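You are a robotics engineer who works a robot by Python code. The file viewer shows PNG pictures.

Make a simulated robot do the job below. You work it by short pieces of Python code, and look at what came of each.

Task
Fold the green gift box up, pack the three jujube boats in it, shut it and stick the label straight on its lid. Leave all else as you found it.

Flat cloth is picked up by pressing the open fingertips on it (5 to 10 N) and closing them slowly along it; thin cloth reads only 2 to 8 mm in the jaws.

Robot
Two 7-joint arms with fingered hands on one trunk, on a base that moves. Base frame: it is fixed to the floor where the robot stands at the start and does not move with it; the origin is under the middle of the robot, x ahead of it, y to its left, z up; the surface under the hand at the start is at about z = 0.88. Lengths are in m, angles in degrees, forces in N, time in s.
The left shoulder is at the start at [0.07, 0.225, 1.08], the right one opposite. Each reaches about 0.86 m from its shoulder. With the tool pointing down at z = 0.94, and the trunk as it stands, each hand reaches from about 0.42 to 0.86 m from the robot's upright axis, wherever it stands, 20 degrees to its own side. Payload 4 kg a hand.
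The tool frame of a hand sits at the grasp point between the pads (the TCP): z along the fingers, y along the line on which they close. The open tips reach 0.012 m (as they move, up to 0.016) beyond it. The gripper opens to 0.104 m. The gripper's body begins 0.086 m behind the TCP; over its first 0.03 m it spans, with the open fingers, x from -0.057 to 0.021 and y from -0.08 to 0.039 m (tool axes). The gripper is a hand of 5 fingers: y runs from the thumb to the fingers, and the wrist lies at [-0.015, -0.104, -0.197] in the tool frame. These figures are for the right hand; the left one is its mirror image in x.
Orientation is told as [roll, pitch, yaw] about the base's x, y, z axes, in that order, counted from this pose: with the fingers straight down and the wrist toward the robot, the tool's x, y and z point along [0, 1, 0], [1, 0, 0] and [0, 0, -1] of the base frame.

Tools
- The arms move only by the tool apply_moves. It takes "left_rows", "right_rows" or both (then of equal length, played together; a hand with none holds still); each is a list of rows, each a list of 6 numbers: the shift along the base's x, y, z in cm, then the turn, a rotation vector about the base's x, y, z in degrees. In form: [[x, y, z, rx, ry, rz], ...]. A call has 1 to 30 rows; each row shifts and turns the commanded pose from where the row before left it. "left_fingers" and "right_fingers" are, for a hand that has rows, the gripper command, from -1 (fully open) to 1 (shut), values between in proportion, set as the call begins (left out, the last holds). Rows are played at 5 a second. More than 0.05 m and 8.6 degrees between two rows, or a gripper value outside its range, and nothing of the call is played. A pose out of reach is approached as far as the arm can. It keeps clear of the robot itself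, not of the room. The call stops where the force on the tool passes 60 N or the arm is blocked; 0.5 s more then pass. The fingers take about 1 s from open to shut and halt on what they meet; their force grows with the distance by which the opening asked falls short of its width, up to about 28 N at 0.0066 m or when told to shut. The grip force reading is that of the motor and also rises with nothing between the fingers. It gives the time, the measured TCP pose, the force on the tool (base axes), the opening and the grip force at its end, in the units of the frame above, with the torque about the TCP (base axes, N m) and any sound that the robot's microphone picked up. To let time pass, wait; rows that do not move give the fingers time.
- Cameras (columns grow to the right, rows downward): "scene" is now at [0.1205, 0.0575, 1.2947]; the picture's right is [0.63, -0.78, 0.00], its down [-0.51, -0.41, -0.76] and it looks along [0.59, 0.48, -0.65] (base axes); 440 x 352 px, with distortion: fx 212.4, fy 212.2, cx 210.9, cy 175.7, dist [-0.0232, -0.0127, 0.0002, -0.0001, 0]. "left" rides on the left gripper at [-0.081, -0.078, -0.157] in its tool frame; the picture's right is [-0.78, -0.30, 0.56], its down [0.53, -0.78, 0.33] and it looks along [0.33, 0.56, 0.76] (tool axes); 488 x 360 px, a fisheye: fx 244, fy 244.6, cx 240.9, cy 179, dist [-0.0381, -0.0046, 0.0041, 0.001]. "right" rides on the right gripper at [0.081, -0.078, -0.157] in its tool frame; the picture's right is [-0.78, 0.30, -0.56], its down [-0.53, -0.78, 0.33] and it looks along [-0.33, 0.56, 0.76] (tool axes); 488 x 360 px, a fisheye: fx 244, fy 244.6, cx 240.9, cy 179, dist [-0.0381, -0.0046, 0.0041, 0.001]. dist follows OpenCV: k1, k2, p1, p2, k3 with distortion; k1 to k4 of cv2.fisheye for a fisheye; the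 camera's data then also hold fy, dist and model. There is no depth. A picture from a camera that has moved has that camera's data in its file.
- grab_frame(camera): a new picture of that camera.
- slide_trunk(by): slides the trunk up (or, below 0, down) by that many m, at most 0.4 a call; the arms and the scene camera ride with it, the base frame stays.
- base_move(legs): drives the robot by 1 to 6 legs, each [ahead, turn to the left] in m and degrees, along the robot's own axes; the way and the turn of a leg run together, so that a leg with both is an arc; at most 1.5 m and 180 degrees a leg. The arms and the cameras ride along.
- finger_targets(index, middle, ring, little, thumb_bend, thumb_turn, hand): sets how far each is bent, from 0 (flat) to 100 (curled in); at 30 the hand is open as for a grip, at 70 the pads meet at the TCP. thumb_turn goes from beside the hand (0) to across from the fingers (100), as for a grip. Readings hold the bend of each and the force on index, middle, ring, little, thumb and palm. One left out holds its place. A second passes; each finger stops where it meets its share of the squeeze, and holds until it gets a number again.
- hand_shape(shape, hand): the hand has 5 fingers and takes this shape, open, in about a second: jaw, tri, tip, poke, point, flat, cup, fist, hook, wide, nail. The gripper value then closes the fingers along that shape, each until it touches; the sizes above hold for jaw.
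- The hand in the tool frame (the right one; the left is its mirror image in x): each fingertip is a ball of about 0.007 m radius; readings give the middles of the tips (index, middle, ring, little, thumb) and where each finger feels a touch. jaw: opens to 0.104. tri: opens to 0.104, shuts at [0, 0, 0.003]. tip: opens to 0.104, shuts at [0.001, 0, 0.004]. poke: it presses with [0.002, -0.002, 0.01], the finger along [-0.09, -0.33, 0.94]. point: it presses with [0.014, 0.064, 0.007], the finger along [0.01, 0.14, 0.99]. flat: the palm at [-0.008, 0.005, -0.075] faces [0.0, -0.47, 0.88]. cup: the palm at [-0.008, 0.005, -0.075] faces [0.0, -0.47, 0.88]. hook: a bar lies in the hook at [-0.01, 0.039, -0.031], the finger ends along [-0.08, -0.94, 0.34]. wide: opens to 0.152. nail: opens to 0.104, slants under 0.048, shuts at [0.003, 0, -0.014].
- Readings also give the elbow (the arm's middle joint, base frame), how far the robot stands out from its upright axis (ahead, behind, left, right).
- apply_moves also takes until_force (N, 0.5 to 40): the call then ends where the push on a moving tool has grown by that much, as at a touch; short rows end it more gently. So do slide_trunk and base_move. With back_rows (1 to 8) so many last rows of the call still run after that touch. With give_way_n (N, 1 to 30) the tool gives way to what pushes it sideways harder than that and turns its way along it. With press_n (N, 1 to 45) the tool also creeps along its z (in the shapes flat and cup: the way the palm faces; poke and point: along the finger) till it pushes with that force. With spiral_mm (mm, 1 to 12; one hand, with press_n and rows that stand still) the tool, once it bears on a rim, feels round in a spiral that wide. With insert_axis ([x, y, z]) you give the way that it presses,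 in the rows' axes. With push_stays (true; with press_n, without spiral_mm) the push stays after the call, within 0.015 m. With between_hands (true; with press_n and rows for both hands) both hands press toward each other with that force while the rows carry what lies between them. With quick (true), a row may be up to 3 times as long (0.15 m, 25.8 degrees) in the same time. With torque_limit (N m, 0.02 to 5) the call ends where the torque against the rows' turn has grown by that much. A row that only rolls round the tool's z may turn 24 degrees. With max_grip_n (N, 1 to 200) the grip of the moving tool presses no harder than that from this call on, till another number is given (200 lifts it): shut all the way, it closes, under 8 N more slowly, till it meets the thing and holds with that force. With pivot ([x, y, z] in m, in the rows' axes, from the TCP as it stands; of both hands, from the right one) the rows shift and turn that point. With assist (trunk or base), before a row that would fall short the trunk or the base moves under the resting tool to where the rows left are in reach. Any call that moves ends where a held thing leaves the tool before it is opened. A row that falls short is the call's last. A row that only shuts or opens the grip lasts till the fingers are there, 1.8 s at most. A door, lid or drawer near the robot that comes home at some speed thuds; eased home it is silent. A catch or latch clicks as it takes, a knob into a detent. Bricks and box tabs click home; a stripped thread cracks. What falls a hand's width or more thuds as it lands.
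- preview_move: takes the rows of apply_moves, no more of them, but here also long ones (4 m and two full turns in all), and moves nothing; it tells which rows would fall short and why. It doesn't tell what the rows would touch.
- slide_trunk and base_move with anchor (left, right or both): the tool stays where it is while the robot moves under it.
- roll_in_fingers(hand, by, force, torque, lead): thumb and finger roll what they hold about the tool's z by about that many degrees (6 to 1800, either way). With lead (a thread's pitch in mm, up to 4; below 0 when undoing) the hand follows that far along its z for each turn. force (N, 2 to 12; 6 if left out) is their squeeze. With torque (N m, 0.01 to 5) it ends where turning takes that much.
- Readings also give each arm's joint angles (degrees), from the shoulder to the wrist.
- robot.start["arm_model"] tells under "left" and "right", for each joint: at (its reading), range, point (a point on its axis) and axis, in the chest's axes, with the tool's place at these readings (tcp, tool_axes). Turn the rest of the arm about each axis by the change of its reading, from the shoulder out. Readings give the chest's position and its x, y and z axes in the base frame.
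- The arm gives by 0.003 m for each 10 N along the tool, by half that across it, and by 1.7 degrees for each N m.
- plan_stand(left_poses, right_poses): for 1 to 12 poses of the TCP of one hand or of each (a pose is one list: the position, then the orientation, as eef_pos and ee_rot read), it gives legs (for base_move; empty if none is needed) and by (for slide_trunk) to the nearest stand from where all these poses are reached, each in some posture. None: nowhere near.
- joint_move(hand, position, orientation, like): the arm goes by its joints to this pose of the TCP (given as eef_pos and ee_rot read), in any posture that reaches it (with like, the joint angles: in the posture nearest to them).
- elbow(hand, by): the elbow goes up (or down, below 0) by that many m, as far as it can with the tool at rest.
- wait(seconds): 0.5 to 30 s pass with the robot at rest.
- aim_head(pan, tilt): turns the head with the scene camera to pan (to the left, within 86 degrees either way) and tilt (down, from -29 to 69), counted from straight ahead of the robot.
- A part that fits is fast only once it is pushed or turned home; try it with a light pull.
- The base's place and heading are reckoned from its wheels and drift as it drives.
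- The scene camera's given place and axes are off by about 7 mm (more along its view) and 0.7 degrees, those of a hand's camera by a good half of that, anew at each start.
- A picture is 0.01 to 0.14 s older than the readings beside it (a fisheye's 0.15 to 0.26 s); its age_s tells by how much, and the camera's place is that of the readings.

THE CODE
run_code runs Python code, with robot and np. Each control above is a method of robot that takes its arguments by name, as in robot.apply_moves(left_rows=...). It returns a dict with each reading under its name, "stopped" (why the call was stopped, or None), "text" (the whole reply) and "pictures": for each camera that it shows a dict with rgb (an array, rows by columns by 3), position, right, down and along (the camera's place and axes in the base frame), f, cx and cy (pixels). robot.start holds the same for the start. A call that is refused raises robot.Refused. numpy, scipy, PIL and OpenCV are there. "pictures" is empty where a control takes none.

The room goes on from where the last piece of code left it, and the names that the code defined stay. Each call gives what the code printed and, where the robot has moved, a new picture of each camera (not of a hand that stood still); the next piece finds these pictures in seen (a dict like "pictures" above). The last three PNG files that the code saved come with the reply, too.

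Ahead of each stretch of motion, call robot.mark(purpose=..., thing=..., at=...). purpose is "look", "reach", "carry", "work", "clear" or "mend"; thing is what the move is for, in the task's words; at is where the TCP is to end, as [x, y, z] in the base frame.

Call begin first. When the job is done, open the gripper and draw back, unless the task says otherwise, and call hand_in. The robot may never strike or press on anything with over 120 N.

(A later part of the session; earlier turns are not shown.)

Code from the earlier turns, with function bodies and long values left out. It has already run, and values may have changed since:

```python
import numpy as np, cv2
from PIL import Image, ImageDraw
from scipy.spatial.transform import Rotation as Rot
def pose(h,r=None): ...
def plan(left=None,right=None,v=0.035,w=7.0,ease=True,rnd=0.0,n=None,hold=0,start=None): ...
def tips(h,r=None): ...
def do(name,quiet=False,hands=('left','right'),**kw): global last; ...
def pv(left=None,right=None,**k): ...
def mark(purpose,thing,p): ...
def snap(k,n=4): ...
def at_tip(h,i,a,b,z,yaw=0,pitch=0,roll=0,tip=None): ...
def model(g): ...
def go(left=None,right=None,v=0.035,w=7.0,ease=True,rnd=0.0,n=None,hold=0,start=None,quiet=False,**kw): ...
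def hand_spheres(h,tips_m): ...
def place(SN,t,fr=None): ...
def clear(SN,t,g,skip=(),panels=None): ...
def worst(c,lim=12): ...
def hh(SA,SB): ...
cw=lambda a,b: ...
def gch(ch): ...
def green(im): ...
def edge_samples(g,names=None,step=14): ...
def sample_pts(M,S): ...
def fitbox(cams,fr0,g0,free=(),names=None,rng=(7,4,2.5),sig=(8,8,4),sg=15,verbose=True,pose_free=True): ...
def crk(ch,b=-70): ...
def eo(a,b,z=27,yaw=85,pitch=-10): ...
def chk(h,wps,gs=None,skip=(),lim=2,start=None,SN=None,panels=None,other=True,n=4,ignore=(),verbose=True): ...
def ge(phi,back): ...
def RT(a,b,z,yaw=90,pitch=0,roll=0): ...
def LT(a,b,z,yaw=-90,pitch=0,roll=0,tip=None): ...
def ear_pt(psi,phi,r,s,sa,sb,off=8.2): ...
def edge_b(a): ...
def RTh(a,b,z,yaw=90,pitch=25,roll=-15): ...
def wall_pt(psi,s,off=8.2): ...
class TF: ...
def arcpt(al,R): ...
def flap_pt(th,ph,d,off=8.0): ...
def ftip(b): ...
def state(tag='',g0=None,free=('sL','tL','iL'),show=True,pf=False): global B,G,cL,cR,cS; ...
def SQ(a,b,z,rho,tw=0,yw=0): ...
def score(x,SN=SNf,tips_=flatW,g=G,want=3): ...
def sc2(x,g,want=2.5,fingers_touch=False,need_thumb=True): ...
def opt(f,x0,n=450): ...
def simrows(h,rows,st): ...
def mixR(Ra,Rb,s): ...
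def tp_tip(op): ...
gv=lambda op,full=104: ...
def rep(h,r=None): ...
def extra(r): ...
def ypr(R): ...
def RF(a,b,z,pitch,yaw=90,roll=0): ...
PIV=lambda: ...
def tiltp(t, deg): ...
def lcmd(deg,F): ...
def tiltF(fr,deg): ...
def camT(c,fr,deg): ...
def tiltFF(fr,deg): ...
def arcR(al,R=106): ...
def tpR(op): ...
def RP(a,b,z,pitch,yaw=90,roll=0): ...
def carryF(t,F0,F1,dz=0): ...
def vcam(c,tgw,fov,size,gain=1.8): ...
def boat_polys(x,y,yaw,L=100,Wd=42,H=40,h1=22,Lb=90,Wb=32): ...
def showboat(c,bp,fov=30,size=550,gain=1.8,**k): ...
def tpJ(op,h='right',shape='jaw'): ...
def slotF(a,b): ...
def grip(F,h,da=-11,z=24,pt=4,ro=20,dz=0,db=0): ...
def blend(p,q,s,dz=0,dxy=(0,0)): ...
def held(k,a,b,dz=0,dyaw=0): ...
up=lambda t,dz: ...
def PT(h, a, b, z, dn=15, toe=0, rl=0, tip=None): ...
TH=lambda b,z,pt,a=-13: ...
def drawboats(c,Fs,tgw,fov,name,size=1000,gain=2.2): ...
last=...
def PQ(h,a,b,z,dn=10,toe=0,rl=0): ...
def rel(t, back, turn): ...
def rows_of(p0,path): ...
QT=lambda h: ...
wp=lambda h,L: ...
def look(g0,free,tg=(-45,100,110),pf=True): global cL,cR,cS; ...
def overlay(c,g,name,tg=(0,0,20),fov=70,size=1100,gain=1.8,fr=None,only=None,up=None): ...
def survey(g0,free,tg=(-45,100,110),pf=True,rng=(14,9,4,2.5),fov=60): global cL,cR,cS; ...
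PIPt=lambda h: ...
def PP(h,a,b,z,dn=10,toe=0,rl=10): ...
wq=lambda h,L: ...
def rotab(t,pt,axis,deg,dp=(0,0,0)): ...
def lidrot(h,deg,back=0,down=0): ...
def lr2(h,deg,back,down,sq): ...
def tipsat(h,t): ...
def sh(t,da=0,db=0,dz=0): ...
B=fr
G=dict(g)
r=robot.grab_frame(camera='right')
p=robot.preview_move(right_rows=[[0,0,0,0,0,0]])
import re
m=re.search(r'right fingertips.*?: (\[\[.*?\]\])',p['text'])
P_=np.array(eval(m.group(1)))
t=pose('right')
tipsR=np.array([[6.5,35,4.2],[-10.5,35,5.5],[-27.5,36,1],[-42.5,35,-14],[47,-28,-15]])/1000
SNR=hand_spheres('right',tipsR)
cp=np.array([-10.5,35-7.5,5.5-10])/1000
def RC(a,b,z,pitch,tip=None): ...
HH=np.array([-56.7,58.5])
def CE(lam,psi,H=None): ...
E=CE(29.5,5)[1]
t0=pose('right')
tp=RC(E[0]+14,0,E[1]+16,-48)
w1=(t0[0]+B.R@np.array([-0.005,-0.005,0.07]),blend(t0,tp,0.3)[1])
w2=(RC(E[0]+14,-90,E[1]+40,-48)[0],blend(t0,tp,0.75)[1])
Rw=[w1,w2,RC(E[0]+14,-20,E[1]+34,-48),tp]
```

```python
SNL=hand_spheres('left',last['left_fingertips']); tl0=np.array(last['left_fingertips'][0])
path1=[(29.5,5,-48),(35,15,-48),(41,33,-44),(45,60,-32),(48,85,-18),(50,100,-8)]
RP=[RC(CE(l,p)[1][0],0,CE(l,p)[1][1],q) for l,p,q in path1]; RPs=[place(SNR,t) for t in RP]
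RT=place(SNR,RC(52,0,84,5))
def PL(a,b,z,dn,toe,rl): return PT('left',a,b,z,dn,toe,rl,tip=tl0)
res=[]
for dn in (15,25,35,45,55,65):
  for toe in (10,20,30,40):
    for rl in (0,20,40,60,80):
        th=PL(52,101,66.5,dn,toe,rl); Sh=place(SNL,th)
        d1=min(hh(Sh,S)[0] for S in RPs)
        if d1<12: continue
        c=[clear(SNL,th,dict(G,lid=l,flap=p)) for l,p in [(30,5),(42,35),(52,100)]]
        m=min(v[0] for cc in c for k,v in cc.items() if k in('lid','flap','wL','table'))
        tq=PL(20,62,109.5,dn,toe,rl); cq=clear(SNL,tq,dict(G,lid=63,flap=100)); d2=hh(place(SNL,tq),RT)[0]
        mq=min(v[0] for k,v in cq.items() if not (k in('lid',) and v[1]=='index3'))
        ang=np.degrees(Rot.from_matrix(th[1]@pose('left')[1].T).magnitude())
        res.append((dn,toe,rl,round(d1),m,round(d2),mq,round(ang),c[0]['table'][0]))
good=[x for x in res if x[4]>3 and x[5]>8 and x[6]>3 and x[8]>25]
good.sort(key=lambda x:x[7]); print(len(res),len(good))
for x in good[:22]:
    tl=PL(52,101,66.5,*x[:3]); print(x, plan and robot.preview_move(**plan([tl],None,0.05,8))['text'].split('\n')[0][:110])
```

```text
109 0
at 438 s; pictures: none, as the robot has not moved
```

```python
for x in res:
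    if x[8]>25: print(x)
print(clear(SNL,PL(20,62,109.5,35,30,40),dict(G,lid=63,flap=100)))
```

```text
(15, 10, 20, 38, -6.9, -13, 13.8, 36, 59.3)
(15, 10, 40, 19, -6.9, -13, 13.8, 45, 62.2)
(15, 20, 20, 43, -4.3, -8, 13.8, 46, 56.7)
(15, 20, 40, 34, -4.3, -8, 13.8, 54, 62.2)
(15, 20, 60, 12, -5.4, -24, 13.8, 66, 62.2)
(15, 30, 20, 46, -2.1, -3, 13.8, 56, 58.4)
(15, 30, 40, 46, -2.0, -3, 13.8, 62, 62.2)
(15, 30, 60, 25, -1.9, -14, 13.8, 73, 62.2)
(15, 40, 20, 49, -0.8, 2, 12.9, 66, 60.3)
(15, 40, 40, 49, -0.8, 1, 13.8, 71, 62.2)
(15, 40, 60, 35, -0.7, 0, 13.8, 80, 62.2)
(15, 40, 80, 15, -5.1, -16, 13.8, 93, 62.2)
(25, 10, 0, 38, -6.5, -11, 13.8, 37, 33.8)
(25, 10, 20, 37, -6.6, -11, 13.8, 37, 62.2)
(25, 10, 40, 25, -6.6, -22, 13.8, 47, 62.2)
(25, 20, 20, 43, -4.0, -6, 13.8, 47, 62.2)
(25, 20, 40, 39, -4.0, -6, 13.8, 54, 62.2)
(25, 20, 60, 15, -4.0, -33, 13.8, 66, 62.2)
(25, 30, 20, 46, -2.5, -2, 13.8, 56, 62.2)
(25, 30, 40, 46, -2.4, -2, 13.8, 62, 62.2)
(25, 30, 60, 31, -2.4, -17, 13.8, 73, 62.2)
(25, 40, 20, 49, -1.1, 2, 12.3, 66, 62.0)
(25, 40, 40, 49, -1.1, 2, 13.8, 71, 62.2)
(25, 40, 60, 42, -1.0, -1, 13.8, 80, 62.2)
(25, 40, 80, 19, -1.0, -28, 13.8, 92, 62.2)
(35, 10, 0, 37, -6.3, -9, 13.8, 40, 61.3)
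(35, 10, 20, 36, -6.4, -9, 13.8, 41, 62.2)
(35, 10, 40, 32, -6.4, -9, 13.8, 50, 62.2)
(35, 10, 60, 14, -12.7, -21, 13.8, 64, 62.2)
(35, 20, 0, 43, -3.8, -4, 13.8, 49, 44.2)
(35, 20, 20, 43, -3.9, -4, 13.8, 49, 62.2)
(35, 20, 40, 42, -3.8, -4, 13.8, 56, 62.2)
(35, 20, 60, 26, -3.8, -11, 13.8, 68, 62.2)
(35, 30, 0, 46, -2.4, 0, 12.1, 59, 32.9)
(35, 30, 20, 46, -2.4, 0, 13.8, 58, 62.2)
(35, 30, 40, 46, -2.5, 0, 13.8, 64, 62.2)
(35, 30, 60, 39, -2.4, -4, 13.8, 74, 62.2)
(35, 30, 80, 16, -3.7, -21, 13.8, 87, 62.2)
(35, 40, 0, 49, -1.1, 3, 8.0, 68, 28.1)
(35, 40, 20, 49, -1.1, 3, 11.6, 67, 60.2)
(35, 40, 40, 49, -1.1, 3, 13.8, 72, 62.2)
(35, 40, 60, 49, -1.1, 3, 13.8, 80, 62.2)
(35, 40, 80, 28, -1.0, -16, 13.8, 92, 62.2)
(45, 10, 0, 37, -6.1, -6, 13.8, 44, 62.2)
(45, 10, 20, 37, -6.2, -5, 13.8, 46, 62.2)
(45, 10, 40, 36, -6.2, -5, 13.8, 54, 62.2)
(45, 10, 60, 24, -7.2, -6, 13.8, 68, 62.2)
(45, 20, 0, 43, -3.5, -1, 13.8, 53, 60.7)
(45, 20, 20, 42, -3.6, -1, 13.8, 53, 62.2)
(45, 20, 40, 42, -3.6, -1, 13.8, 60, 62.2)
(45, 20, 60, 36, -3.6, -1, 13.8, 72, 62.2)
(45, 20, 80, 14, -13.5, -8, 13.8, 86, 62.2)
(45, 30, 0, 46, -2.0, 3, 13.1, 62, 48.1)
(45, 30, 20, 46, -2.0, 3, 13.8, 61, 62.2)
(45, 30, 40, 46, -2.1, 3, 13.8, 67, 62.2)
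(45, 30, 60, 46, -2.1, 3, 13.8, 76, 62.2)
(45, 30, 80, 27, -3.9, 1, 13.8, 89, 62.2)
(45, 40, 0, 48, -0.7, 5, 8.4, 71, 34.8)
(45, 40, 20, 48, -0.8, 5, 10.8, 70, 58.3)
(45, 40, 40, 48, -0.8, 5, 13.8, 74, 62.2)
(45, 40, 60, 48, -0.8, 5, 13.8, 82, 62.2)
(45, 40, 80, 36, -0.8, 2, 13.8, 93, 62.2)
(55, 10, 0, 38, -4.6, -2, 13.8, 51, 62.2)
(55, 10, 20, 38, -4.8, -1, 13.8, 52, 62.2)
(55, 10, 40, 37, -4.9, -1, 13.8, 60, 62.2)
(55, 10, 60, 34, -5.0, -2, 13.8, 73, 62.2)
(55, 10, 80, 15, -9.7, -18, 13.8, 88, 62.2)
(55, 20, 0, 43, -2.5, 2, 13.8, 58, 62.2)
(55, 20, 20, 43, -2.6, 2, 13.8, 59, 62.2)
(55, 20, 40, 42, -2.7, 3, 13.8, 65, 62.2)
(55, 20, 60, 42, -2.7, 2, 13.8, 76, 62.2)
(55, 20, 80, 26, -9.9, -7, 13.8, 89, 62.2)
(55, 30, 0, 46, -1.2, 5, 13.8, 67, 55.1)
(55, 30, 20, 46, -1.3, 5, 13.8, 66, 62.2)
(55, 30, 40, 46, -1.3, 5, 13.8, 71, 62.2)
(55, 30, 60, 46, -1.4, 5, 13.8, 79, 62.2)
(55, 30, 80, 37, -5.7, 4, 13.8, 91, 62.2)
(55, 40, 0, 48, -0.2, 7, 8.9, 75, 44.0)
(55, 40, 20, 48, -0.2, 7, 9.9, 74, 56.5)
(55, 40, 40, 48, -0.3, 7, 12.0, 77, 62.2)
(55, 40, 60, 48, -0.3, 7, 13.8, 84, 62.2)
(55, 40, 80, 44, -0.3, 7, 13.8, 94, 62.2)
(65, 10, 0, 39, -2.4, 3, 13.8, 58, 62.2)
(65, 10, 20, 39, -2.6, 3, 13.8, 60, 62.2)
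(65, 10, 40, 39, -2.8, 4, 13.8, 67, 62.2)
(65, 10, 60, 38, -2.9, 4, 13.8, 79, 62.2)
(65, 10, 80, 15, -9.2, -14, 13.8, 93, 62.2)
(65, 20, 0, 43, -0.9, 6, 13.8, 65, 62.2)
(65, 20, 20, 43, -1.0, 6, 13.8, 65, 62.2)
(65, 20, 40, 43, -1.1, 6, 13.8, 71, 62.2)
(65, 20, 60, 43, -1.2, 6, 13.8, 81, 62.2)
(65, 20, 80, 32, -5.8, -5, 13.8, 93, 62.2)
(65, 30, 0, 46, -0.2, 8, 13.8, 72, 57.1)
(65, 30, 20, 46, -0.3, 8, 13.8, 72, 62.2)
(65, 30, 40, 46, -0.4, 8, 13.8, 76, 62.2)
(65, 30, 60, 46, -0.5, 8, 13.8, 84, 62.2)
(65, 30, 80, 45, -0.5, 6, 13.8, 95, 62.2)
(65, 40, 0, 49, 0.6, 9, 9.4, 80, 45.5)
(65, 40, 20, 49, 0.5, 9, 9.1, 79, 54.7)
(65, 40, 40, 49, 0.5, 9, 9.8, 81, 62.2)
(65, 40, 60, 49, 0.4, 9, 13.0, 87, 62.2)
(65, 40, 80, 49, 0.4, 9, 13.8, 97, 62.2)
{'base': (102.0, 'index3'), 'front': (56.6, 'index3'), 'back': (78.5, 'index2'), 'lid': (4.3, 'index3'), 'flap': (13.8, 'index3'), 'efL': (59.1, 'index3'), 'ebL': (70.1, 'index2'), 'wL': (21.3, 'thumb3'), 'sL': (57.6, 'index3'), 'tL': (54.7, 'index3'), 'iL': (54.4, 'index3'), 'efR': (162.8, 'index3'), 'ebR': (169.1, 'index3'), 'wR': (146.0, 'index3'), 'sR': (164.7, 'index3'), 'tR': (158.9, 'index3'), 'iR': (159.5, 'index3'), 'table': (105.2, 'index3'), 'white': (70.5, 'index3'), 'red': (103.6, 'index3'), 'disp': (400.3, 'index3'), 'shelf': (199.5, 'little1'), 'wall': (255.6, 'ring2'), 'yellow': (71.0, 'index3')}
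at 438 s; pictures: none, as the robot has not moved
```

```python
RB=-30
def RC(a,b,z,pitch,tip=None): return at_tip('right',1,a,b,z,0,pitch,0,tip=cp if tip is None else tip)
RP=[RC(CE(l,p)[1][0],RB,CE(l,p)[1][1],q) for l,p,q in path1]; RPs=[place(SNR,t) for t in RP]; RT=place(SNR,RC(52,RB,84,5))
res=[]
for dn in (20,30,40,50):
  for toe in (10,20,30,40):
    for rl in (20,40,60,80,90):
        th=PL(-66,-5,44,dn,toe,rl); Sh=place(SNL,th)
        d1=min(hh(Sh,S)[0] for S in RPs)
        c=[clear(SNL,th,dict(G,lid=l,flap=p)) for l,p in [(30,5)]]
        m=min(v[0] for cc in c for k,v in cc.items() if v[1]!='index3')
        tq=PL(17,66,105,dn,toe,rl); cq=clear(SNL,tq,dict(G,lid=63,flap=100)); d2=hh(place(SNL,tq),RT)[0]
        mq=min(v[0] for k,v in cq.items() if not (k in('lid','flap') and v[1]=='index3'))
        tz=PL(30,66,68,dn,toe,rl); cz=clear(SNL,tz,dict(G,lid=90,flap=90)); mz=min(v[0] for k,v in cz.items() if v[1]!='index3')
        ang=np.degrees(Rot.from_matrix(th[1]@pose('left')[1].T).magnitude())
        res.append((dn,toe,rl,round(d1),m,round(d2),mq,mz,round(ang)))
good=[x for x in res if x[3]>12 and x[4]>8 and x[5]>12 and x[6]>4 and x[7]>4]
good.sort(key=lambda x:x[8]); print(len(res),len(good))
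for x in good[:16]:
    ws=[sh(blend(pose('left'),PL(-90,130,70,*x[:3]),0.6),0,0,0),PL(-90,110,70,*x[:3]),PL(-66,-5,44,*x[:3])]; w2_=[PL(-80,50,90,*x[:3]),PL(17,66,105,*x[:3]),PL(30,66,68,*x[:3])]
    try: print(x, robot.preview_move(**plan(ws+w2_,None,0.12,20))['text'].split('\n')[0][:150])
    except Exception as e: print(x,e)
```

```text
80 0
at 438 s; pictures: none, as the robot has not moved
```

```python
for x in res: print(x)
th=PL(-66,-5,44,30,30,60); print(clear(SNL,th,dict(G,lid=30,flap=5)))
tz=PL(30,66,68,30,30,60); print(clear(SNL,tz,dict(G,lid=90,flap=90)))
```

```text
(20, 10, 20, -2, 28.2, 18, 19.0, 15.6, 37)
(20, 10, 40, -32, 39.3, 5, 19.0, 18.2, 46)
(20, 10, 60, -63, 53.2, -20, 19.0, 18.1, 60)
(20, 10, 80, -42, 69.5, -35, 19.0, 17.9, 77)
(20, 10, 90, -53, 64.6, -37, 19.0, 17.8, 86)
(20, 20, 20, 9, 18.1, 21, 18.3, 13.5, 46)
(20, 20, 40, -23, 26.7, 16, 18.3, 15.2, 54)
(20, 20, 60, -54, 42.7, -5, 18.2, 15.5, 66)
(20, 20, 80, -49, 53.0, -23, 18.1, 15.5, 81)
(20, 20, 90, -43, 52.9, -32, 18.0, 15.5, 89)
(20, 30, 20, 21, -1.2, 24, 16.2, 11.4, 56)
(20, 30, 40, -6, 0.2, 24, 16.1, 12.4, 62)
(20, 30, 60, -40, 8.2, 10, 15.9, 12.8, 73)
(20, 30, 80, -58, 49.9, -9, 15.7, 13.0, 86)
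(20, 30, 90, -54, 50.0, -16, 15.6, 13.1, 94)
(20, 40, 20, 24, -12.3, 27, 13.3, 9.3, 66)
(20, 40, 40, 9, -9.6, 27, 13.7, 10.0, 71)
(20, 40, 60, -22, -0.0, 24, 13.5, 10.4, 80)
(20, 40, 80, -52, 43.0, 7, 13.3, 10.5, 92)
(20, 40, 90, -59, 45.7, 2, 13.2, 10.6, 99)
(30, 10, 20, -10, 28.6, 18, 19.0, 18.6, 39)
(30, 10, 40, -39, 36.1, 2, 19.0, 23.8, 48)
(30, 10, 60, -50, 47.7, -22, 19.0, 19.6, 62)
(30, 10, 80, -41, 62.2, -39, 19.0, 19.4, 79)
(30, 10, 90, -52, 59.9, -43, 19.0, 19.3, 88)
(30, 20, 20, 8, 6.6, 21, 18.8, 15.4, 48)
(30, 20, 40, -22, 5.8, 14, 18.7, 17.4, 55)
(30, 20, 60, -55, 34.4, -7, 18.7, 17.3, 67)
(30, 20, 80, -36, 53.3, -36, 18.6, 17.1, 82)
(30, 20, 90, -33, 53.3, -40, 18.5, 17.0, 90)
(30, 30, 20, 21, -2.5, 24, 16.5, 12.3, 57)
(30, 30, 40, -4, -3.9, 24, 17.2, 15.0, 63)
(30, 30, 60, -34, 1.6, 7, 17.1, 15.0, 73)
(30, 30, 80, -54, 45.0, -17, 16.9, 14.8, 87)
(30, 30, 90, -37, 50.5, -30, 16.8, 14.7, 94)
(30, 40, 20, 16, -13.7, 27, 12.8, 9.0, 67)
(30, 40, 40, 11, -11.5, 27, 14.7, 12.4, 71)
(30, 40, 60, -17, -6.7, 21, 14.6, 12.6, 80)
(30, 40, 80, -48, 3.1, 2, 14.4, 12.7, 92)
(30, 40, 90, -58, 46.2, -9, 14.3, 12.6, 98)
(40, 10, 20, -8, 28.3, 19, 19.0, 21.0, 43)
(40, 10, 40, -34, 29.0, 11, 19.0, 29.5, 52)
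(40, 10, 60, -54, 39.0, -4, 19.0, 29.8, 66)
(40, 10, 80, -40, 46.9, -13, 19.0, 29.6, 82)
(40, 10, 90, -54, 45.3, -20, 19.0, 29.5, 90)
(40, 20, 20, 11, 4.3, 22, 19.0, 16.9, 51)
(40, 20, 40, -9, 1.4, 21, 19.0, 18.9, 58)
(40, 20, 60, -46, 2.6, 4, 19.0, 18.8, 70)
(40, 20, 80, -43, 6.1, -15, 18.9, 18.6, 84)
(40, 20, 90, -41, 8.6, -22, 18.9, 18.5, 92)
(40, 30, 20, 11, -6.6, 24, 16.2, 12.8, 60)
(40, 30, 40, 2, -8.2, 24, 17.7, 16.6, 65)
(40, 30, 60, -21, -5.3, 13, 17.7, 16.5, 75)
(40, 30, 80, -66, 0.6, -8, 17.6, 16.3, 88)
(40, 30, 90, -44, 4.4, -21, 17.5, 16.2, 95)
(40, 40, 20, 9, -13.7, 27, 12.2, 8.5, 69)
(40, 40, 40, 2, -13.0, 27, 14.7, 14.4, 73)
(40, 40, 60, -1, -10.9, 24, 15.4, 14.2, 81)
(40, 40, 80, -41, -5.4, 6, 15.2, 14.0, 92)
(40, 40, 90, -61, -0.4, -6, 15.2, 13.9, 99)
(50, 10, 20, 0, 4.9, 20, 19.0, 22.8, 49)
(50, 10, 40, -26, 4.3, 20, 19.0, 46.1, 57)
(50, 10, 60, -46, 2.2, 18, 19.0, 45.9, 70)
(50, 10, 80, -42, 1.4, 8, 19.0, 45.7, 86)
(50, 10, 90, -52, 1.9, -4, 19.0, 45.7, 94)
(50, 20, 20, 2, -3.6, 22, 19.0, 17.9, 56)
(50, 20, 40, -10, -3.4, 22, 19.0, 24.0, 62)
(50, 20, 60, -31, -4.7, 20, 19.0, 23.9, 73)
(50, 20, 80, -32, -3.1, 7, 19.0, 23.6, 87)
(50, 20, 90, -35, -1.3, 1, 19.0, 23.5, 95)
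(50, 30, 20, 1, -9.4, 25, 15.7, 13.0, 64)
(50, 30, 40, -8, -11.0, 25, 17.3, 18.0, 68)
(50, 30, 60, -15, -10.7, 24, 17.9, 17.8, 78)
(50, 30, 80, -36, -8.4, 8, 17.8, 17.6, 90)
(50, 30, 90, -37, -5.2, -2, 17.8, 17.5, 97)
(50, 40, 20, 0, -14.4, 27, 11.6, 7.9, 72)
(50, 40, 40, -8, -14.5, 27, 12.6, 15.6, 75)
(50, 40, 60, -11, -13.3, 27, 16.0, 15.4, 83)
(50, 40, 80, -19, -11.8, 15, 15.8, 15.3, 93)
(50, 40, 90, -38, -9.8, 5, 15.8, 15.2, 100)
{'base': (37.3, 'index3'), 'front': (106.9, 'thumb2'), 'back': (1.8, 'index3'), 'lid': (1.6, 'thumb2'), 'flap': (55.2, 'ring2'), 'efL': (81.8, 'thumb2'), 'ebL': (49.6, 'thumb2'), 'wL': (21.6, 'thumb1'), 'sL': (48.9, 'thumb1'), 'tL': (45.9, 'thumb2'), 'iL': (45.9, 'thumb2'), 'efR': (110.7, 'index3'), 'ebR': (87.0, 'index3'), 'wR': (80.4, 'index3'), 'sR': (90.2, 'index3'), 'tR': (85.1, 'index3'), 'iR': (85.2, 'index3'), 'table': (39.7, 'index3'), 'white': (42.7, 'thumb2'), 'red': (9.1, 'index3'), 'disp': (338.7, 'index3'), 'shelf': (268.6, 'wrist'), 'wall': (339.8, 'thumb2'), 'yellow': (23.1, 'index3')}
{'base': (60.5, 'index3'), 'front': (22.8, 'index3'), 'back': (56.1, 'index1'), 'lid': (3.7, 'index3'), 'flap': (18.0, 'index3'), 'efL': (25.0, 'index2'), 'ebL': (36.8, 'index2'), 'wL': (15.0, 'index2'), 'sL': (21.9, 'index2'), 'tL': (18.4, 'index2'), 'iL': (18.3, 'index2'), 'efR': (158.1, 'index3'), 'ebR': (163.3, 'index3'), 'wR': (149.9, 'index3'), 'sR': (161.2, 'index3'), 'tR': (154.8, 'index3'), 'iR': (155.8, 'index3'), 'table': (63.7, 'index3'), 'white': (29.0, 'index3'), 'red': (83.7, 'index3'), 'disp': (402.8, 'index3'), 'shelf': (212.1, 'little2'), 'wall': (255.2, 'thumb2'), 'yellow': (31.2, 'index3')}
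at 438 s; pictures: none, as the robot has not moved
```

```python
LA=(20,20,18)
E=CE(29.5,5)[1]; RB=-20
t0=pose('right'); tp=RC(E[0]+14,RB,E[1]+16,-48)
w1=(t0[0]+B.R@np.array([-0.005,-0.01,0.07]),blend(t0,tp,0.3)[1]); w2=(RC(E[0]+14,-150,E[1]+40,-48)[0],blend(t0,tp,0.75)[1]); w3=RC(E[0]+14,-95,E[1]+55,-48)
Rw=[w1,w2,w3]
l0=pose('left'); l2=PL(-85,140,70,*LA); Lw=[sh(blend(l0,l2,0.5),0,8,8),l2,PL(-95,100,56,*LA)]
ok=chk('right',Rw,G,SN=SNR,lim=10)&chk('right',Rw,G,lim=10)&chk('left',Lw,G,lim=8)
txt=robot.preview_move(**plan(Lw,Rw,0.04,7.5,rnd=0.02))['text']; print(txt.split('\n')[0], [l for l in txt.split('\n') if 'short' in l])
if ok and 'short' not in txt:
    mark('reach','tuck flap of the green gift box',w3)
    r=go(left=Lw,right=Rw,v=0.04,w=7.5,rnd=0.02,quiet=True,max_grip_n=200)
    print(np.array(last['right_fingertips'])*1000, last['right_bend']); rep('right'); rep('left')
```

```text
clear {}
NOT CLEAR {'flap': (6.2, 'thumb3', 2)}
clear {}
every row is in reach []
at 438 s; pictures: scene
```

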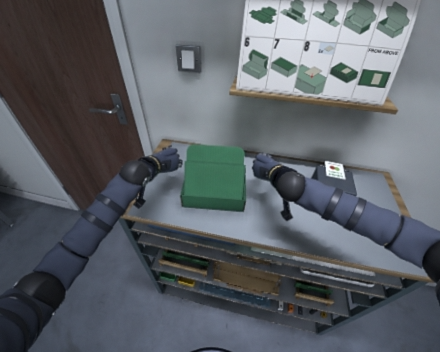

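```python
w2=(RC(E[0]+10,-155,E[1]+48,-48)[0],blend(t0,tp,0.75)[1]); w3=RC(E[0]+8,-100,E[1]+62,-48); Rw=[w1,w2,w3]
ok=chk('right',Rw,G,SN=SNR,lim=10)&chk('right',Rw,G,lim=10)&chk('left',Lw,G,lim=8)
txt=robot.preview_move(**plan(Lw,Rw,0.04,7.5,rnd=0.02))['text']; print(txt.split('\n')[0])
if ok and 'short' not in txt:
    mark('reach','tuck flap of the green gift box',w3)
    r=go(left=Lw,right=Rw,v=0.04,w=7.5,rnd=0.02,quiet=True,max_grip_n=200)
    print(np.array(last['right_fingertips'])*1000, last['right_bend']); rep('right'); rep('left')
```

```text
clear {}
clear {}
clear {}
every row is in reach
[[  6.4  32.8   4.1]
 [-10.9  33.2   2.8]
 [-26.9  33.3   0.2]
 [-42.8  29.4 -12.7]
 [108.3 -40.9 -86.6]] [50.0, 51.0, 50.0, 55.0, 16.0, 0.0]
right tcp [ 21.7 -91.7 235.5] F [ 0.7 -0.1  0.5] gap 0.1399 ff [0.0, 0.1, 0.0, 0.0, 0.0, 0.0] stop None
left tcp [-66.4 153.9  80.4] F [-0.2  0.  -0.8] gap 0.0961 ff [0.1, 0.0, 0.0, 0.0, 0.0, 0.0] stop None
at 441 s; pictures: scene, right, left
```

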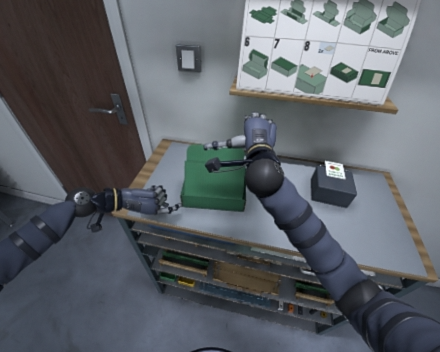

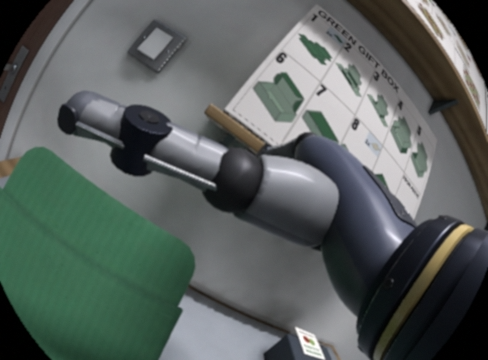

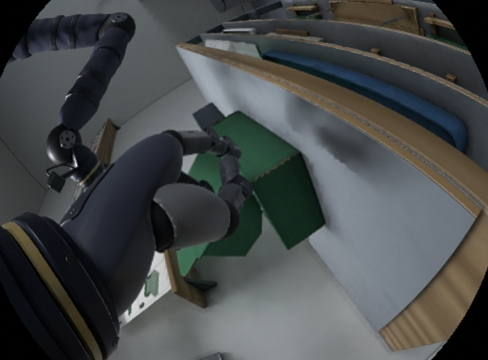

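```python
SNR=hand_spheres('right',last['right_fingertips'])
for s,n in zip(*SNR):
    if n.startswith('thumb') or n.startswith('middle'): print(n,(np.array(s)).round(3)*(1000 if np.abs(s).max()<1 else 1),end='; ')
cL=snap('left',4); cR=snap('right',4); cS=snap('scene',4)
g0=dict(G); fr,g=fitbox([cR,cS,cL],B,g0,free=['lid','back','flap','wL','wR'],rng=(9,5,2.5),pose_free=True)
fr2,g2=fitbox([cR],B,g0,free=['lid','flap'],rng=(9,5,2.5),pose_free=False)
for f_,g_ in ((fr,g),(fr2,g2)):
    P=np.array(model(g_)['flap']); P=P/1000 if np.abs(P).max()>1 else P; print([(B.l(f_.w(p))*1000).round(1) for p in P[[0,3,4,7]]])
a=overlay(cL,g,None,tg=(-20,60,90),fov=62,fr=fr,size=800); b=overlay(cR,g,None,tg=(0,0,160),fov=75,fr=fr,size=800)
Image.fromarray(np.hstack([a,b])).save('zLR.png')
overlay(cS,g,'zS.png',tg=(0,0,70),fov=35,gain=1.4,size=900,fr=fr);
```

```text
middle1 [ -8.  36. -81.  10.]; middle1 [ -8.191  38.409 -75.38   10.   ]; middle1 [ -8.383  40.818 -69.761  10.   ]; middle1 [ -8.574  43.227 -64.141  10.   ]; middle1 [ -8.766  45.636 -58.522  10.   ]; middle1 [ -8.957  48.044 -52.902  10.   ]; middle1 [ -9.149  50.453 -47.283  10.   ]; middle1 [ -9.34   52.862 -41.663  10.   ]; middle1 [ -9.532  55.271 -36.044  10.   ]; middle2 [ -9.532  55.271 -36.044  10.   ]; middle2 [ -9.77   52.864 -29.219   9.75 ]; middle2 [-10.009  50.456 -22.395   9.5  ]; middle2 [-10.248  48.048 -15.57    9.25 ]; middle2 [-10.487  45.641  -8.746   9.   ]; middle3 [-10.487  45.641  -8.746   8.5  ]; middle3 [-10.693  39.42   -2.973   7.75 ]; middle3 [-10.9  33.2   2.8   7. ]; thumb1 [ 14.5 -30.5 -97.3  17. ]; thumb1 [ 19.855 -33.434 -95.766  16.429]; thumb1 [ 25.21  -36.368 -94.232  15.857]; thumb1 [ 30.565 -39.301 -92.698  15.286]; thumb1 [ 35.92  -42.235 -91.164  14.714]; thumb1 [ 41.275 -45.169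 -89.63   14.143]; thumb1 [ 46.63  -48.103 -88.096  13.571]; thumb1 [ 51.985 -51.036 -86.562  13.   ]; thumb2 [ 51.985 -51.036 -86.562  11.   ]; thumb2 [ 58.146 -51.047 -86.124  10.833]; thumb2 [ 64.307 -51.058 -85.687  10.667]; thumb2 [ 70.468 -51.069 -85.249  10.5  ]; thumb2 [ 76.629 -51.08  -84.812  10.333]; thumb2 [ 82.79  -51.09  -84.374  10.167]; thumb2 [ 88.951 -51.101 -83.936  10.   ]; thumb3 [ 88.951 -51.101 -83.936   9.   ]; thumb3 [ 95.401 -47.701 -84.824   8.5  ]; thumb3 [101.85  -44.3   -85.712   8.   ]; thumb3 [108.3 -40.9 -86.6   7.5]; edges 176 med 1.09 shift [-4.5  1.7 -0.9] sd [ 0.4  0.2  0.2  1.7  1.2  2.   1.1 24.1] {'lid': 25.9, 'back': 94.2, 'flap': -1.3, 'wL': 88.9, 'wR': 140.5}
edges 13 med 0.83 shift [0. 0. 0.] sd [8.  8.  4.  0.4 2.9] {'lid': 31.3, 'flap': -10.5}
[array([  0.5,  89.1, 154.1]), array([ 25. ,  69.2, 199.2]), array([ 22.9, -66.8, 199.2]), array([ -2.1, -85.9, 154.1])]
[array([  1.5,  87.5, 153.2]), array([ 19.7,  68. , 201.3]), array([ 19.7, -68. , 201.3]), array([  1.5, -87.5, 153.2])]
at 441 s; pictures: zLR.png, zS.png
```

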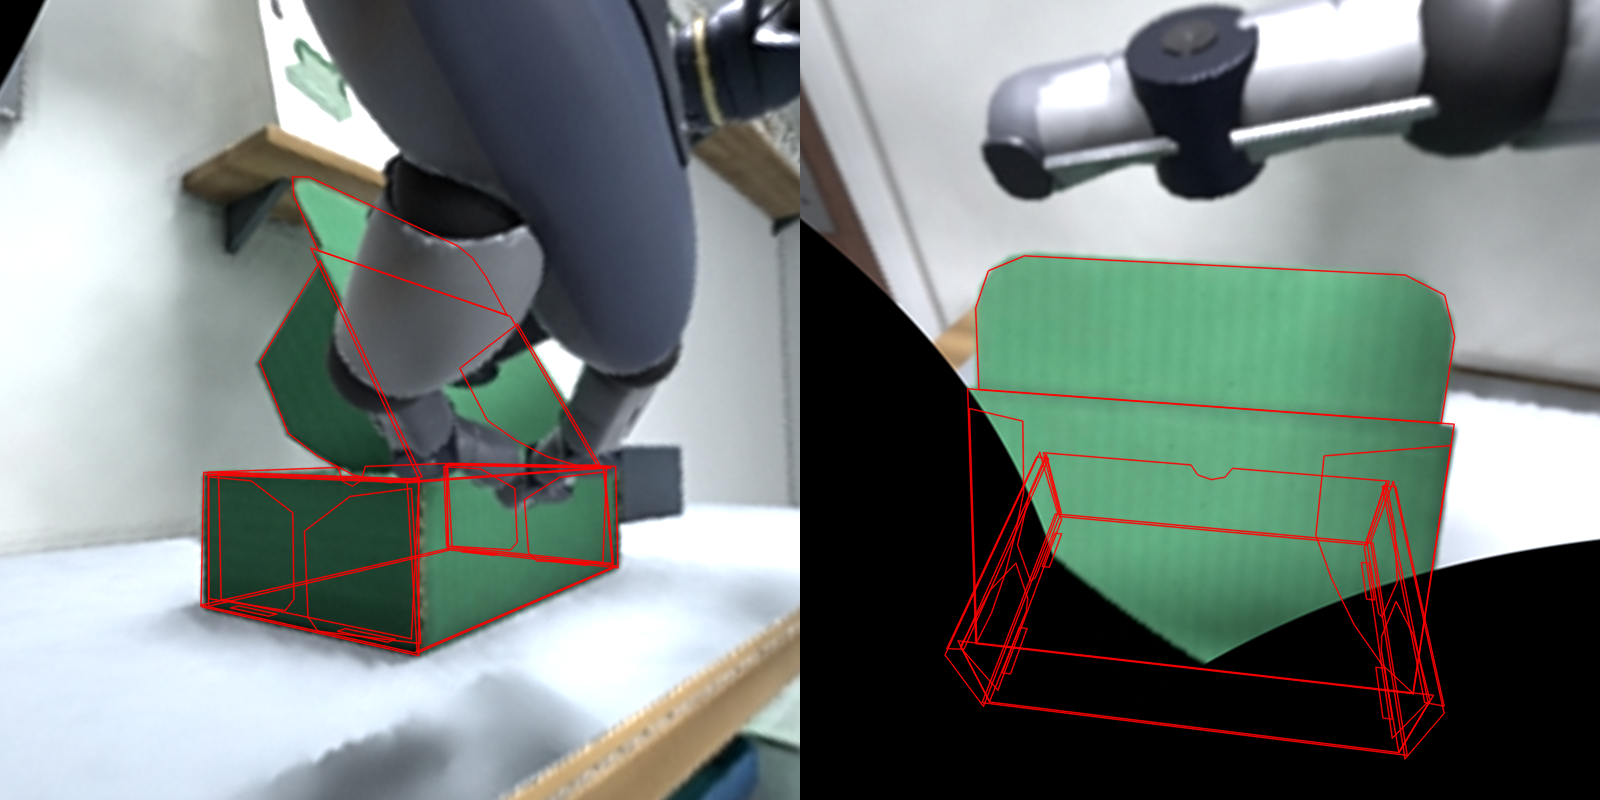

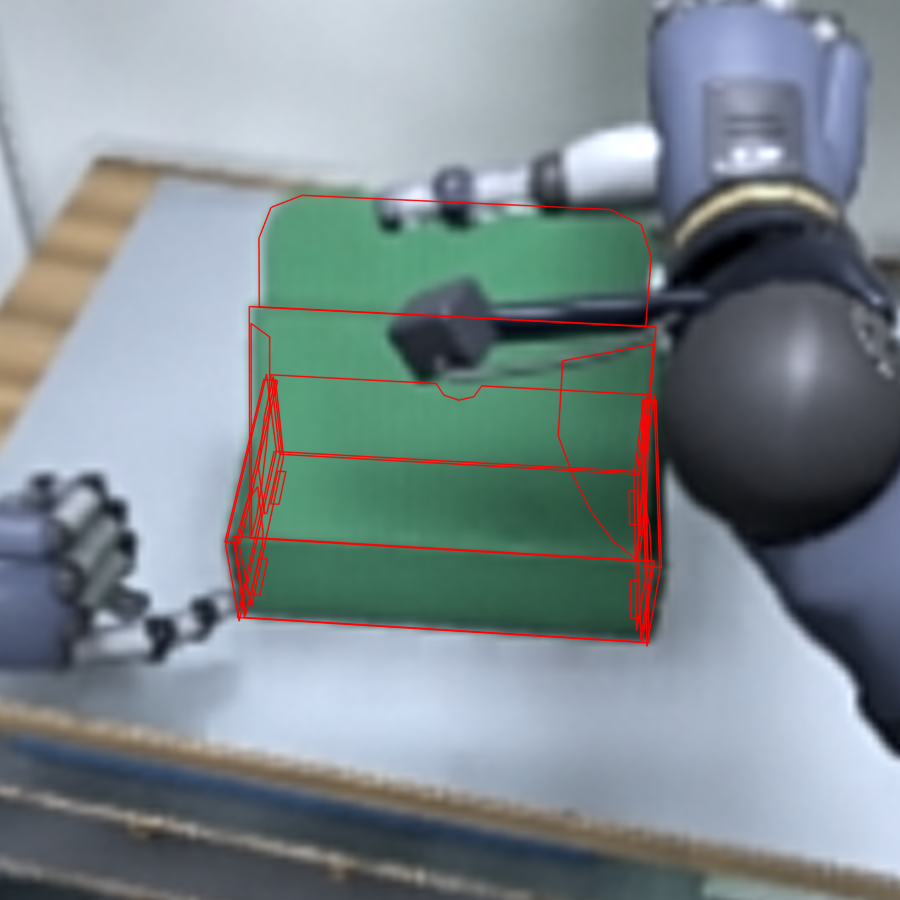

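```python
im=np.array(Image.open('zR.png').convert('RGB')) if __import__('os').path.exists('zR.png') else None
Rc=np.array([[-0.78,0.30,-0.56],[-0.53,-0.78,0.33],[-0.33,0.56,0.76]]); U,_,Vt=np.linalg.svd(Rc); Rc=U@Vt; oc=np.array([0.081,-0.078,-0.157])
K=np.array([[244,0,240.9],[0,244.6,179],[0,0,1.]]); D=np.array([-0.0381,-0.0046,0.0041,0.001])
def pjt(P):
    Q=(np.atleast_2d(P)-oc)@Rc.T; return cv2.fisheye.projectPoints(Q.reshape(-1,1,3),np.zeros(3),np.zeros(3),K,D)[0].reshape(-1,2)
# rectify the picture onto the plane x=6.5mm of the tool
ys=np.linspace(0.075,-0.01,680); zs=np.linspace(-0.1,0.02,960)
YY,ZZ=np.meshgrid(ys,zs,indexing='ij'); uv=pjt(np.c_[np.full(YY.size,0.0065),YY.ravel(),ZZ.ravel()]).reshape(680,960,2)*2+0.5
out=cv2.remap(im,uv[...,0].astype(np.float32),uv[...,1].astype(np.float32),cv2.INTER_CUBIC); out=np.clip(out*2.0,0,255).astype(np.uint8)
for y in range(0,80,10): v=int((0.075-y/1000)/0.085*679); cv2.line(out,(0,v),(960,v),(255,255,0),1); cv2.putText(out,str(y),(2,v-2),0,0.5,(255,0,0))
for z in range(-100,21,10): u=int((z/1000+0.1)/0.12*959); cv2.line(out,(u,0),(u,680),(255,255,0),1); cv2.putText(out,str(z),(u+2,675),0,0.5,(255,0,0))
cv2.circle(out,(int((0.0041+0.1)/0.12*959),int((0.075-0.0362)/0.085*679)),56,(255,0,0),1)
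Image.fromarray(out).save('zF.png')
```

```text
at 441 s; pictures: zF.png
```

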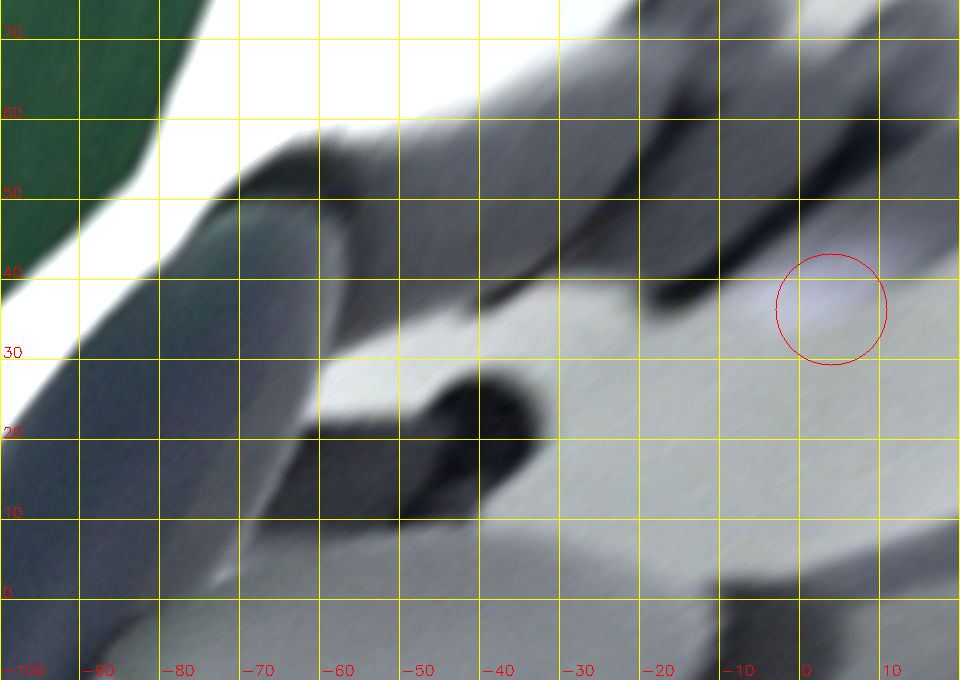

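```python
B=fr; G.update(lid=30.5,back=90,flap=2,wL=84,wR=84)
def straight(h,tipsm):
    S,N=hand_spheres(h,tipsm); S=S.copy()
    for i,f in enumerate(('index','middle','ring')):
        t=np.array(tipsm[i]); mc=np.array([t[0],0.031,-0.075]); pip=np.array([t[0],t[1]+0.0055,t[2]-0.041]); dip=np.array([t[0],t[1]+0.003,t[2]-0.019])
        for nm,(p,q,r0,r1) in {f+'1':(mc,pip,.010,.009),f+'2':(pip,dip,.009,.008),f+'3':(dip,t,.008,.007)}.items():
            ix=np.where(N==nm)[0]; s=np.linspace(0,1,len(ix))[:,None]; sc=1000 if np.abs(S).max()>1 else 1
            S[ix,:3]=(p*(1-s)+q*s)*sc; S[ix,3]=(r0*(1-s[:,0])+r1*s[:,0])*sc
    return S,N
SNR=straight('right',last['right_fingertips'])
cp=np.array([-10.9,27.2,-7.3])/1000; RB=-20
def RE(lam,psi,pitch,dr=0,H=None):
    C,E=CE(lam,psi,H); H_=HH if H is None else np.array(H); u=(E-H_)/np.linalg.norm(E-H_); E=E+u*dr; return RC(E[0],RB,E[1],pitch)
path1=[(30.5,2,-55,0),(37,8,-55,-2),(44,16,-53,-3),(45,33,-48,-4),(47,60,-36,-3),(49,85,-23,-2),(50,100,-13,-1.5)]
for LB,LA in [(35,(20,20,18)),(45,(20,20,10)),(45,(15,20,15)),(55,(20,20,15))]:
    th=PL(-66.5,LB,44,*LA); Sh=place(SNL,th)
    print(LB,LA,[hh(Sh,place(SNR,RE(l,p,q,d))) for l,p,q,d in path1[:4]],worst(clear(SNL,th,G),25))
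for l,p,q,d in path1: print(l,p,worst(clear(SNR,RE(l,p,q,0),dict(G,lid=l,flap=p)),25))
Rw=[RC(30,-35,240,-53),RE(30.5,2,-55,12)]
chk('right',Rw,G,SN=SNR,lim=5)
print(robot.preview_move(**plan(None,Rw+[RE(*x) for x in path1]+[RC(52,RB,84,-3)],0.05,8))['text'].split('\n')[0])
tq=PL(17,66,103,20,20,18); print(hh(place(SNL,tq),place(SNR,RC(52,RB,84,-3))), hh(place(SNL,PL(0,66,118,20,20,18)),place(SNR,RE(*path1[-1]))))
```

```text
35 (20, 20, 18) [(32.8, 'palm', 'thumb2'), (15.4, 'palm', 'cam'), (-4.4, 'palm', 'cam'), (-6.6, 'palm', 'cam')] {'back': (2.3, 'index3'), 'lid': (8.9, 'index3'), 'sL': (8.9, 'thumb2'), 'ebL': (9.2, 'thumb2'), 'wL': (10.9, 'thumb2'), 'iL': (11.4, 'thumb2'), 'tL': (11.5, 'thumb2'), 'yellow': (12.6, 'index3'), 'white': (17.8, 'index3')}
45 (20, 20, 10) [(38.2, 'palm', 'thumb2'), (24.8, 'palm', 'cam'), (5.9, 'palm', 'cam'), (3.7, 'palm', 'cam')] {'back': (2.3, 'index3'), 'lid': (8.9, 'index3'), 'sL': (10.2, 'thumb2'), 'white': (11.7, 'index3'), 'ebL': (12.2, 'thumb2'), 'yellow': (12.7, 'index3'), 'wL': (15.5, 'middle1'), 'tL': (15.5, 'thumb2'), 'iL': (15.6, 'thumb2')}
45 (15, 20, 15) [(41.9, 'little1', 'thumb2'), (20.3, 'palm', 'cam'), (2.4, 'palm', 'cam'), (1.6, 'palm', 'cam')] {'back': (2.3, 'index3'), 'lid': (8.9, 'index3'), 'sL': (9.2, 'thumb2'), 'ebL': (11.2, 'thumb2'), 'white': (11.7, 'index3'), 'yellow': (12.7, 'index3'), 'tL': (13.4, 'thumb2'), 'iL': (14.4, 'thumb2'), 'wL': (15.5, 'thumb3')}
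55 (20, 20, 15) [(38.5, 'palm', 'thumb2'), (23.8, 'palm', 'cam'), (5.7, 'palm', 'cam'), (3.7, 'palm', 'cam')] {'back': (2.3, 'index3'), 'lid': (8.9, 'index3'), 'white': (9.8, 'index3'), 'sL': (11.2, 'thumb3'), 'ebL': (12.7, 'thumb3'), 'yellow': (12.8, 'index3'), 'tL': (14.6, 'thumb3'), 'wL': (15.4, 'thumb3'), 'iL': (15.5, 'thumb3')}
30.5 2 {'flap': (-0.7, 'little3')}
37 8 {'flap': (-0.6, 'little3')}
44 16 {'flap': (-0.5, 'little3')}
45 33 {'flap': (-0.4, 'little3')}
47 60 {'flap': (-0.5, 'little3'), 'lid': (22.1, 'little1')}
49 85 {'flap': (-1.2, 'little3'), 'lid': (10.9, 'little1')}
50 100 {'flap': (-1.6, 'little3'), 'lid': (5.5, 'little1'), 'front': (12.1, 'middle3')}
clear {'flap': (9.2, 'little3', 1)}
every row is in reach
(-4.4, 'ring1', 'thumb3') (-8.9, 'index1', 'thumb3')
at 441 s; pictures: scene
```

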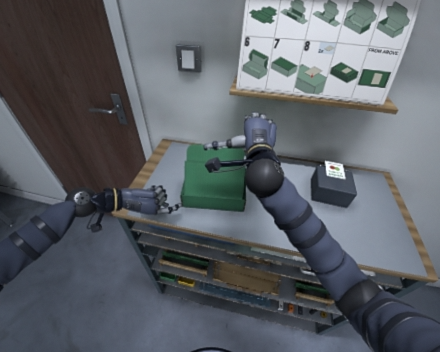

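```python
mark('reach','tuck flap of the green gift box',RE(30.5,2,-55,12))
r=do('finger_targets',quiet=True,little=33,thumb_bend=70,hand='right')
print(np.array(last['right_fingertips'])*1000, last['right_bend'])
```

```text
[[  6.4  32.8   4.1]
 [-10.9  33.2   2.8]
 [-26.9  33.3   0.2]
 [-43.2  53.8 -16.5]
 [ 92.2  15.6 -60.3]] [50.0, 51.0, 50.0, 33.0, 34.0, 15.0]
at 443 s; pictures: scene, right
```

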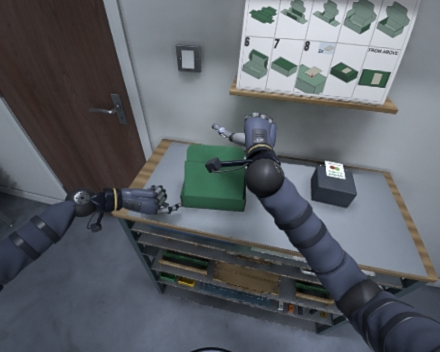

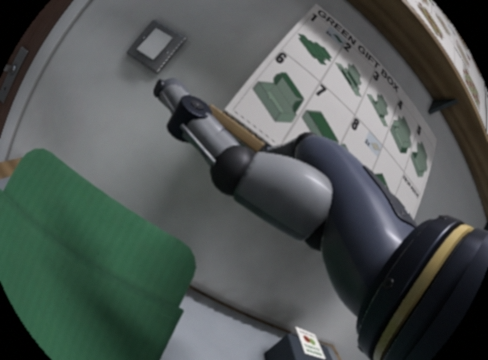

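```python
SNR=straight('right',last['right_fingertips'])
best=[]
for LB in (35,45):
  for z in (30,36):
    for LA_ in [(12,20,18),(15,20,15),(15,15,15),(12,15,22),(18,20,10)]:
        th=PL(-66.5,LB,z,*LA_); Sh=place(SNL,th); c=clear(SNL,th,G)
        print(LB,z,LA_,min(hh(Sh,place(SNR,RE(l,p,q,d))) for l,p,q,d in path1),{k:v for k,v in c.items() if v[0]<14 and v[1]!='index3'},c['table'])
```

```text
35 30 (12, 20, 18) (13.0, 'palm', 'cam') {'ebL': (10.4, 'thumb2'), 'sL': (10.0, 'thumb2'), 'iL': (13.6, 'thumb2')} (25.7, 'index3')
35 30 (15, 20, 15) (12.5, 'palm', 'cam') {'lid': (12.9, 'middle1'), 'ebL': (10.6, 'thumb2'), 'wL': (12.8, 'middle2'), 'sL': (10.2, 'thumb2'), 'iL': (13.9, 'thumb2')} (25.7, 'index3')
35 30 (15, 15, 15) (9.5, 'palm', 'cam') {} (25.7, 'index3')
35 30 (12, 15, 22) (6.4, 'palm', 'cam') {} (25.7, 'index3')
35 30 (18, 20, 10) (13.9, 'palm', 'cam') {'lid': (10.3, 'middle2'), 'ebL': (10.7, 'middle2'), 'wL': (9.6, 'middle2'), 'sL': (8.3, 'middle2'), 'tL': (11.3, 'middle2'), 'iL': (11.2, 'middle2')} (24.6, 'thumb2')
35 36 (12, 20, 18) (7.2, 'palm', 'cam') {'ebL': (10.4, 'thumb2'), 'sL': (10.0, 'thumb2'), 'iL': (13.2, 'thumb2')} (31.7, 'index3')
35 36 (15, 20, 15) (6.7, 'palm', 'cam') {'ebL': (10.6, 'thumb2'), 'sL': (10.2, 'thumb2'), 'iL': (13.5, 'thumb2')} (31.7, 'index3')
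35 36 (15, 15, 15) (3.7, 'palm', 'cam') {} (31.7, 'index3')
35 36 (12, 15, 22) (0.8, 'palm', 'cam') {} (31.7, 'index3')
35 36 (18, 20, 10) (8.2, 'palm', 'cam') {'lid': (12.9, 'middle1'), 'ebL': (11.7, 'thumb2'), 'wL': (12.4, 'middle2'), 'sL': (11.2, 'thumb2')} (30.6, 'thumb2')
45 30 (12, 20, 18) (15.4, 'palm', 'cam') {'ebL': (10.9, 'thumb2'), 'sL': (8.9, 'thumb2')} (25.7, 'index3')
45 30 (15, 20, 15) (14.7, 'palm', 'cam') {'lid': (12.9, 'middle1'), 'ebL': (11.2, 'thumb2'), 'wL': (12.5, 'middle2'), 'sL': (9.2, 'thumb2')} (25.7, 'index3')
45 30 (15, 15, 15) (12.0, 'palm', 'cam') {} (25.7, 'index3')
45 30 (12, 15, 22) (9.5, 'palm', 'cam') {'sL': (13.2, 'thumb2')} (25.7, 'index3')
45 30 (18, 20, 10) (16.9, 'palm', 'cam') {'lid': (10.3, 'middle1'), 'ebL': (10.7, 'middle2'), 'wL': (10.0, 'middle2'), 'sL': (7.9, 'middle2'), 'tL': (11.1, 'middle2'), 'iL': (11.3, 'middle2')} (24.6, 'thumb2')
45 36 (12, 20, 18) (9.6, 'palm', 'cam') {'ebL': (10.9, 'thumb2'), 'sL': (8.9, 'thumb2')} (31.7, 'index3')
45 36 (15, 20, 15) (9.0, 'palm', 'cam') {'ebL': (11.2, 'thumb2'), 'sL': (9.2, 'thumb2')} (31.7, 'index3')
45 36 (15, 15, 15) (6.1, 'palm', 'cam') {} (31.7, 'index3')
45 36 (12, 15, 22) (3.7, 'palm', 'cam') {'sL': (13.2, 'thumb2')} (31.7, 'index3')
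45 36 (18, 20, 10) (11.5, 'palm', 'cam') {'lid': (12.9, 'middle1'), 'ebL': (12.3, 'thumb2'), 'wL': (12.3, 'middle1'), 'sL': (10.3, 'thumb2'), 'iL': (13.8, 'middle2')} (30.6, 'thumb2')
at 443 s; pictures: none, as the robot has not moved
```

```python
LA=(15,18,14); LB=40; LZ=29
Lw=[PL(-95,60,38,*LA),PL(-77,LB,LZ,*LA)]; Rw=[RC(34,-45,243,-53),RE(30.5,2,-55,16)]
ok=chk('right',Rw,G,SN=SNR,lim=5)&chk('left',Lw,G,lim=5)
print(hh(place(SNL,Lw[-1]),place(SNR,Rw[-1])))
txt=robot.preview_move(**plan(Lw,Rw,0.03,6,rnd=0.015))['text']; print(txt.split('\n')[0])
if ok and 'short' not in txt:
    mark('reach','tuck flap of the green gift box',Rw[-1])
    r=go(left=Lw,right=Rw,v=0.03,w=6,rnd=0.015,quiet=True)
    print(np.array(last['right_fingertips'])*1000, last['right_bend']); rep('right'); rep('left'); print(tips('left')[0],tips('right')[:3])
    cL=snap('left',4); cR=snap('right',4); cS=snap('scene',4)
    a=overlay(cL,G,None,tg=(-40,60,70),fov=70,size=800); b=overlay(cR,G,None,tg=(20,0,180),fov=70,size=800)
    Image.fromarray(np.hstack([a,b])).save('zLR.png')
```

```text
clear {}
clear {}
(58.3, 'palm', 'cam')
every row is in reach
[[  6.4  32.8   4.1]
 [-10.9  33.2   2.8]
 [-26.9  33.3   0.2]
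 [-43.2  53.8 -16.5]
 [ 94.4  10.7 -63. ]] [50.0, 51.0, 50.0, 33.0, 33.0, 11.0]
right tcp [ 27.7 -10.4 187.1] F [-1.  -0.9 -0.3] gap 0.0981 ff [0.0, 0.0, 0.0, 0.1, 0.1, 0.0] stop None
left tcp [-54.8  92.   51.6] F [ 0.7 -0.5 -0.2] gap 0.0961 ff [0.0, 0.0, 0.0, 0.0, 0.1, 0.0] stop None
[-79.3  37.8  27.8] [[ 49.9  -4.2 211.6]
 [ 49.  -21.5 212.7]
 [ 46.8 -37.5 214.2]]
at 445 s; pictures: scene, right, left, zLR.png
```

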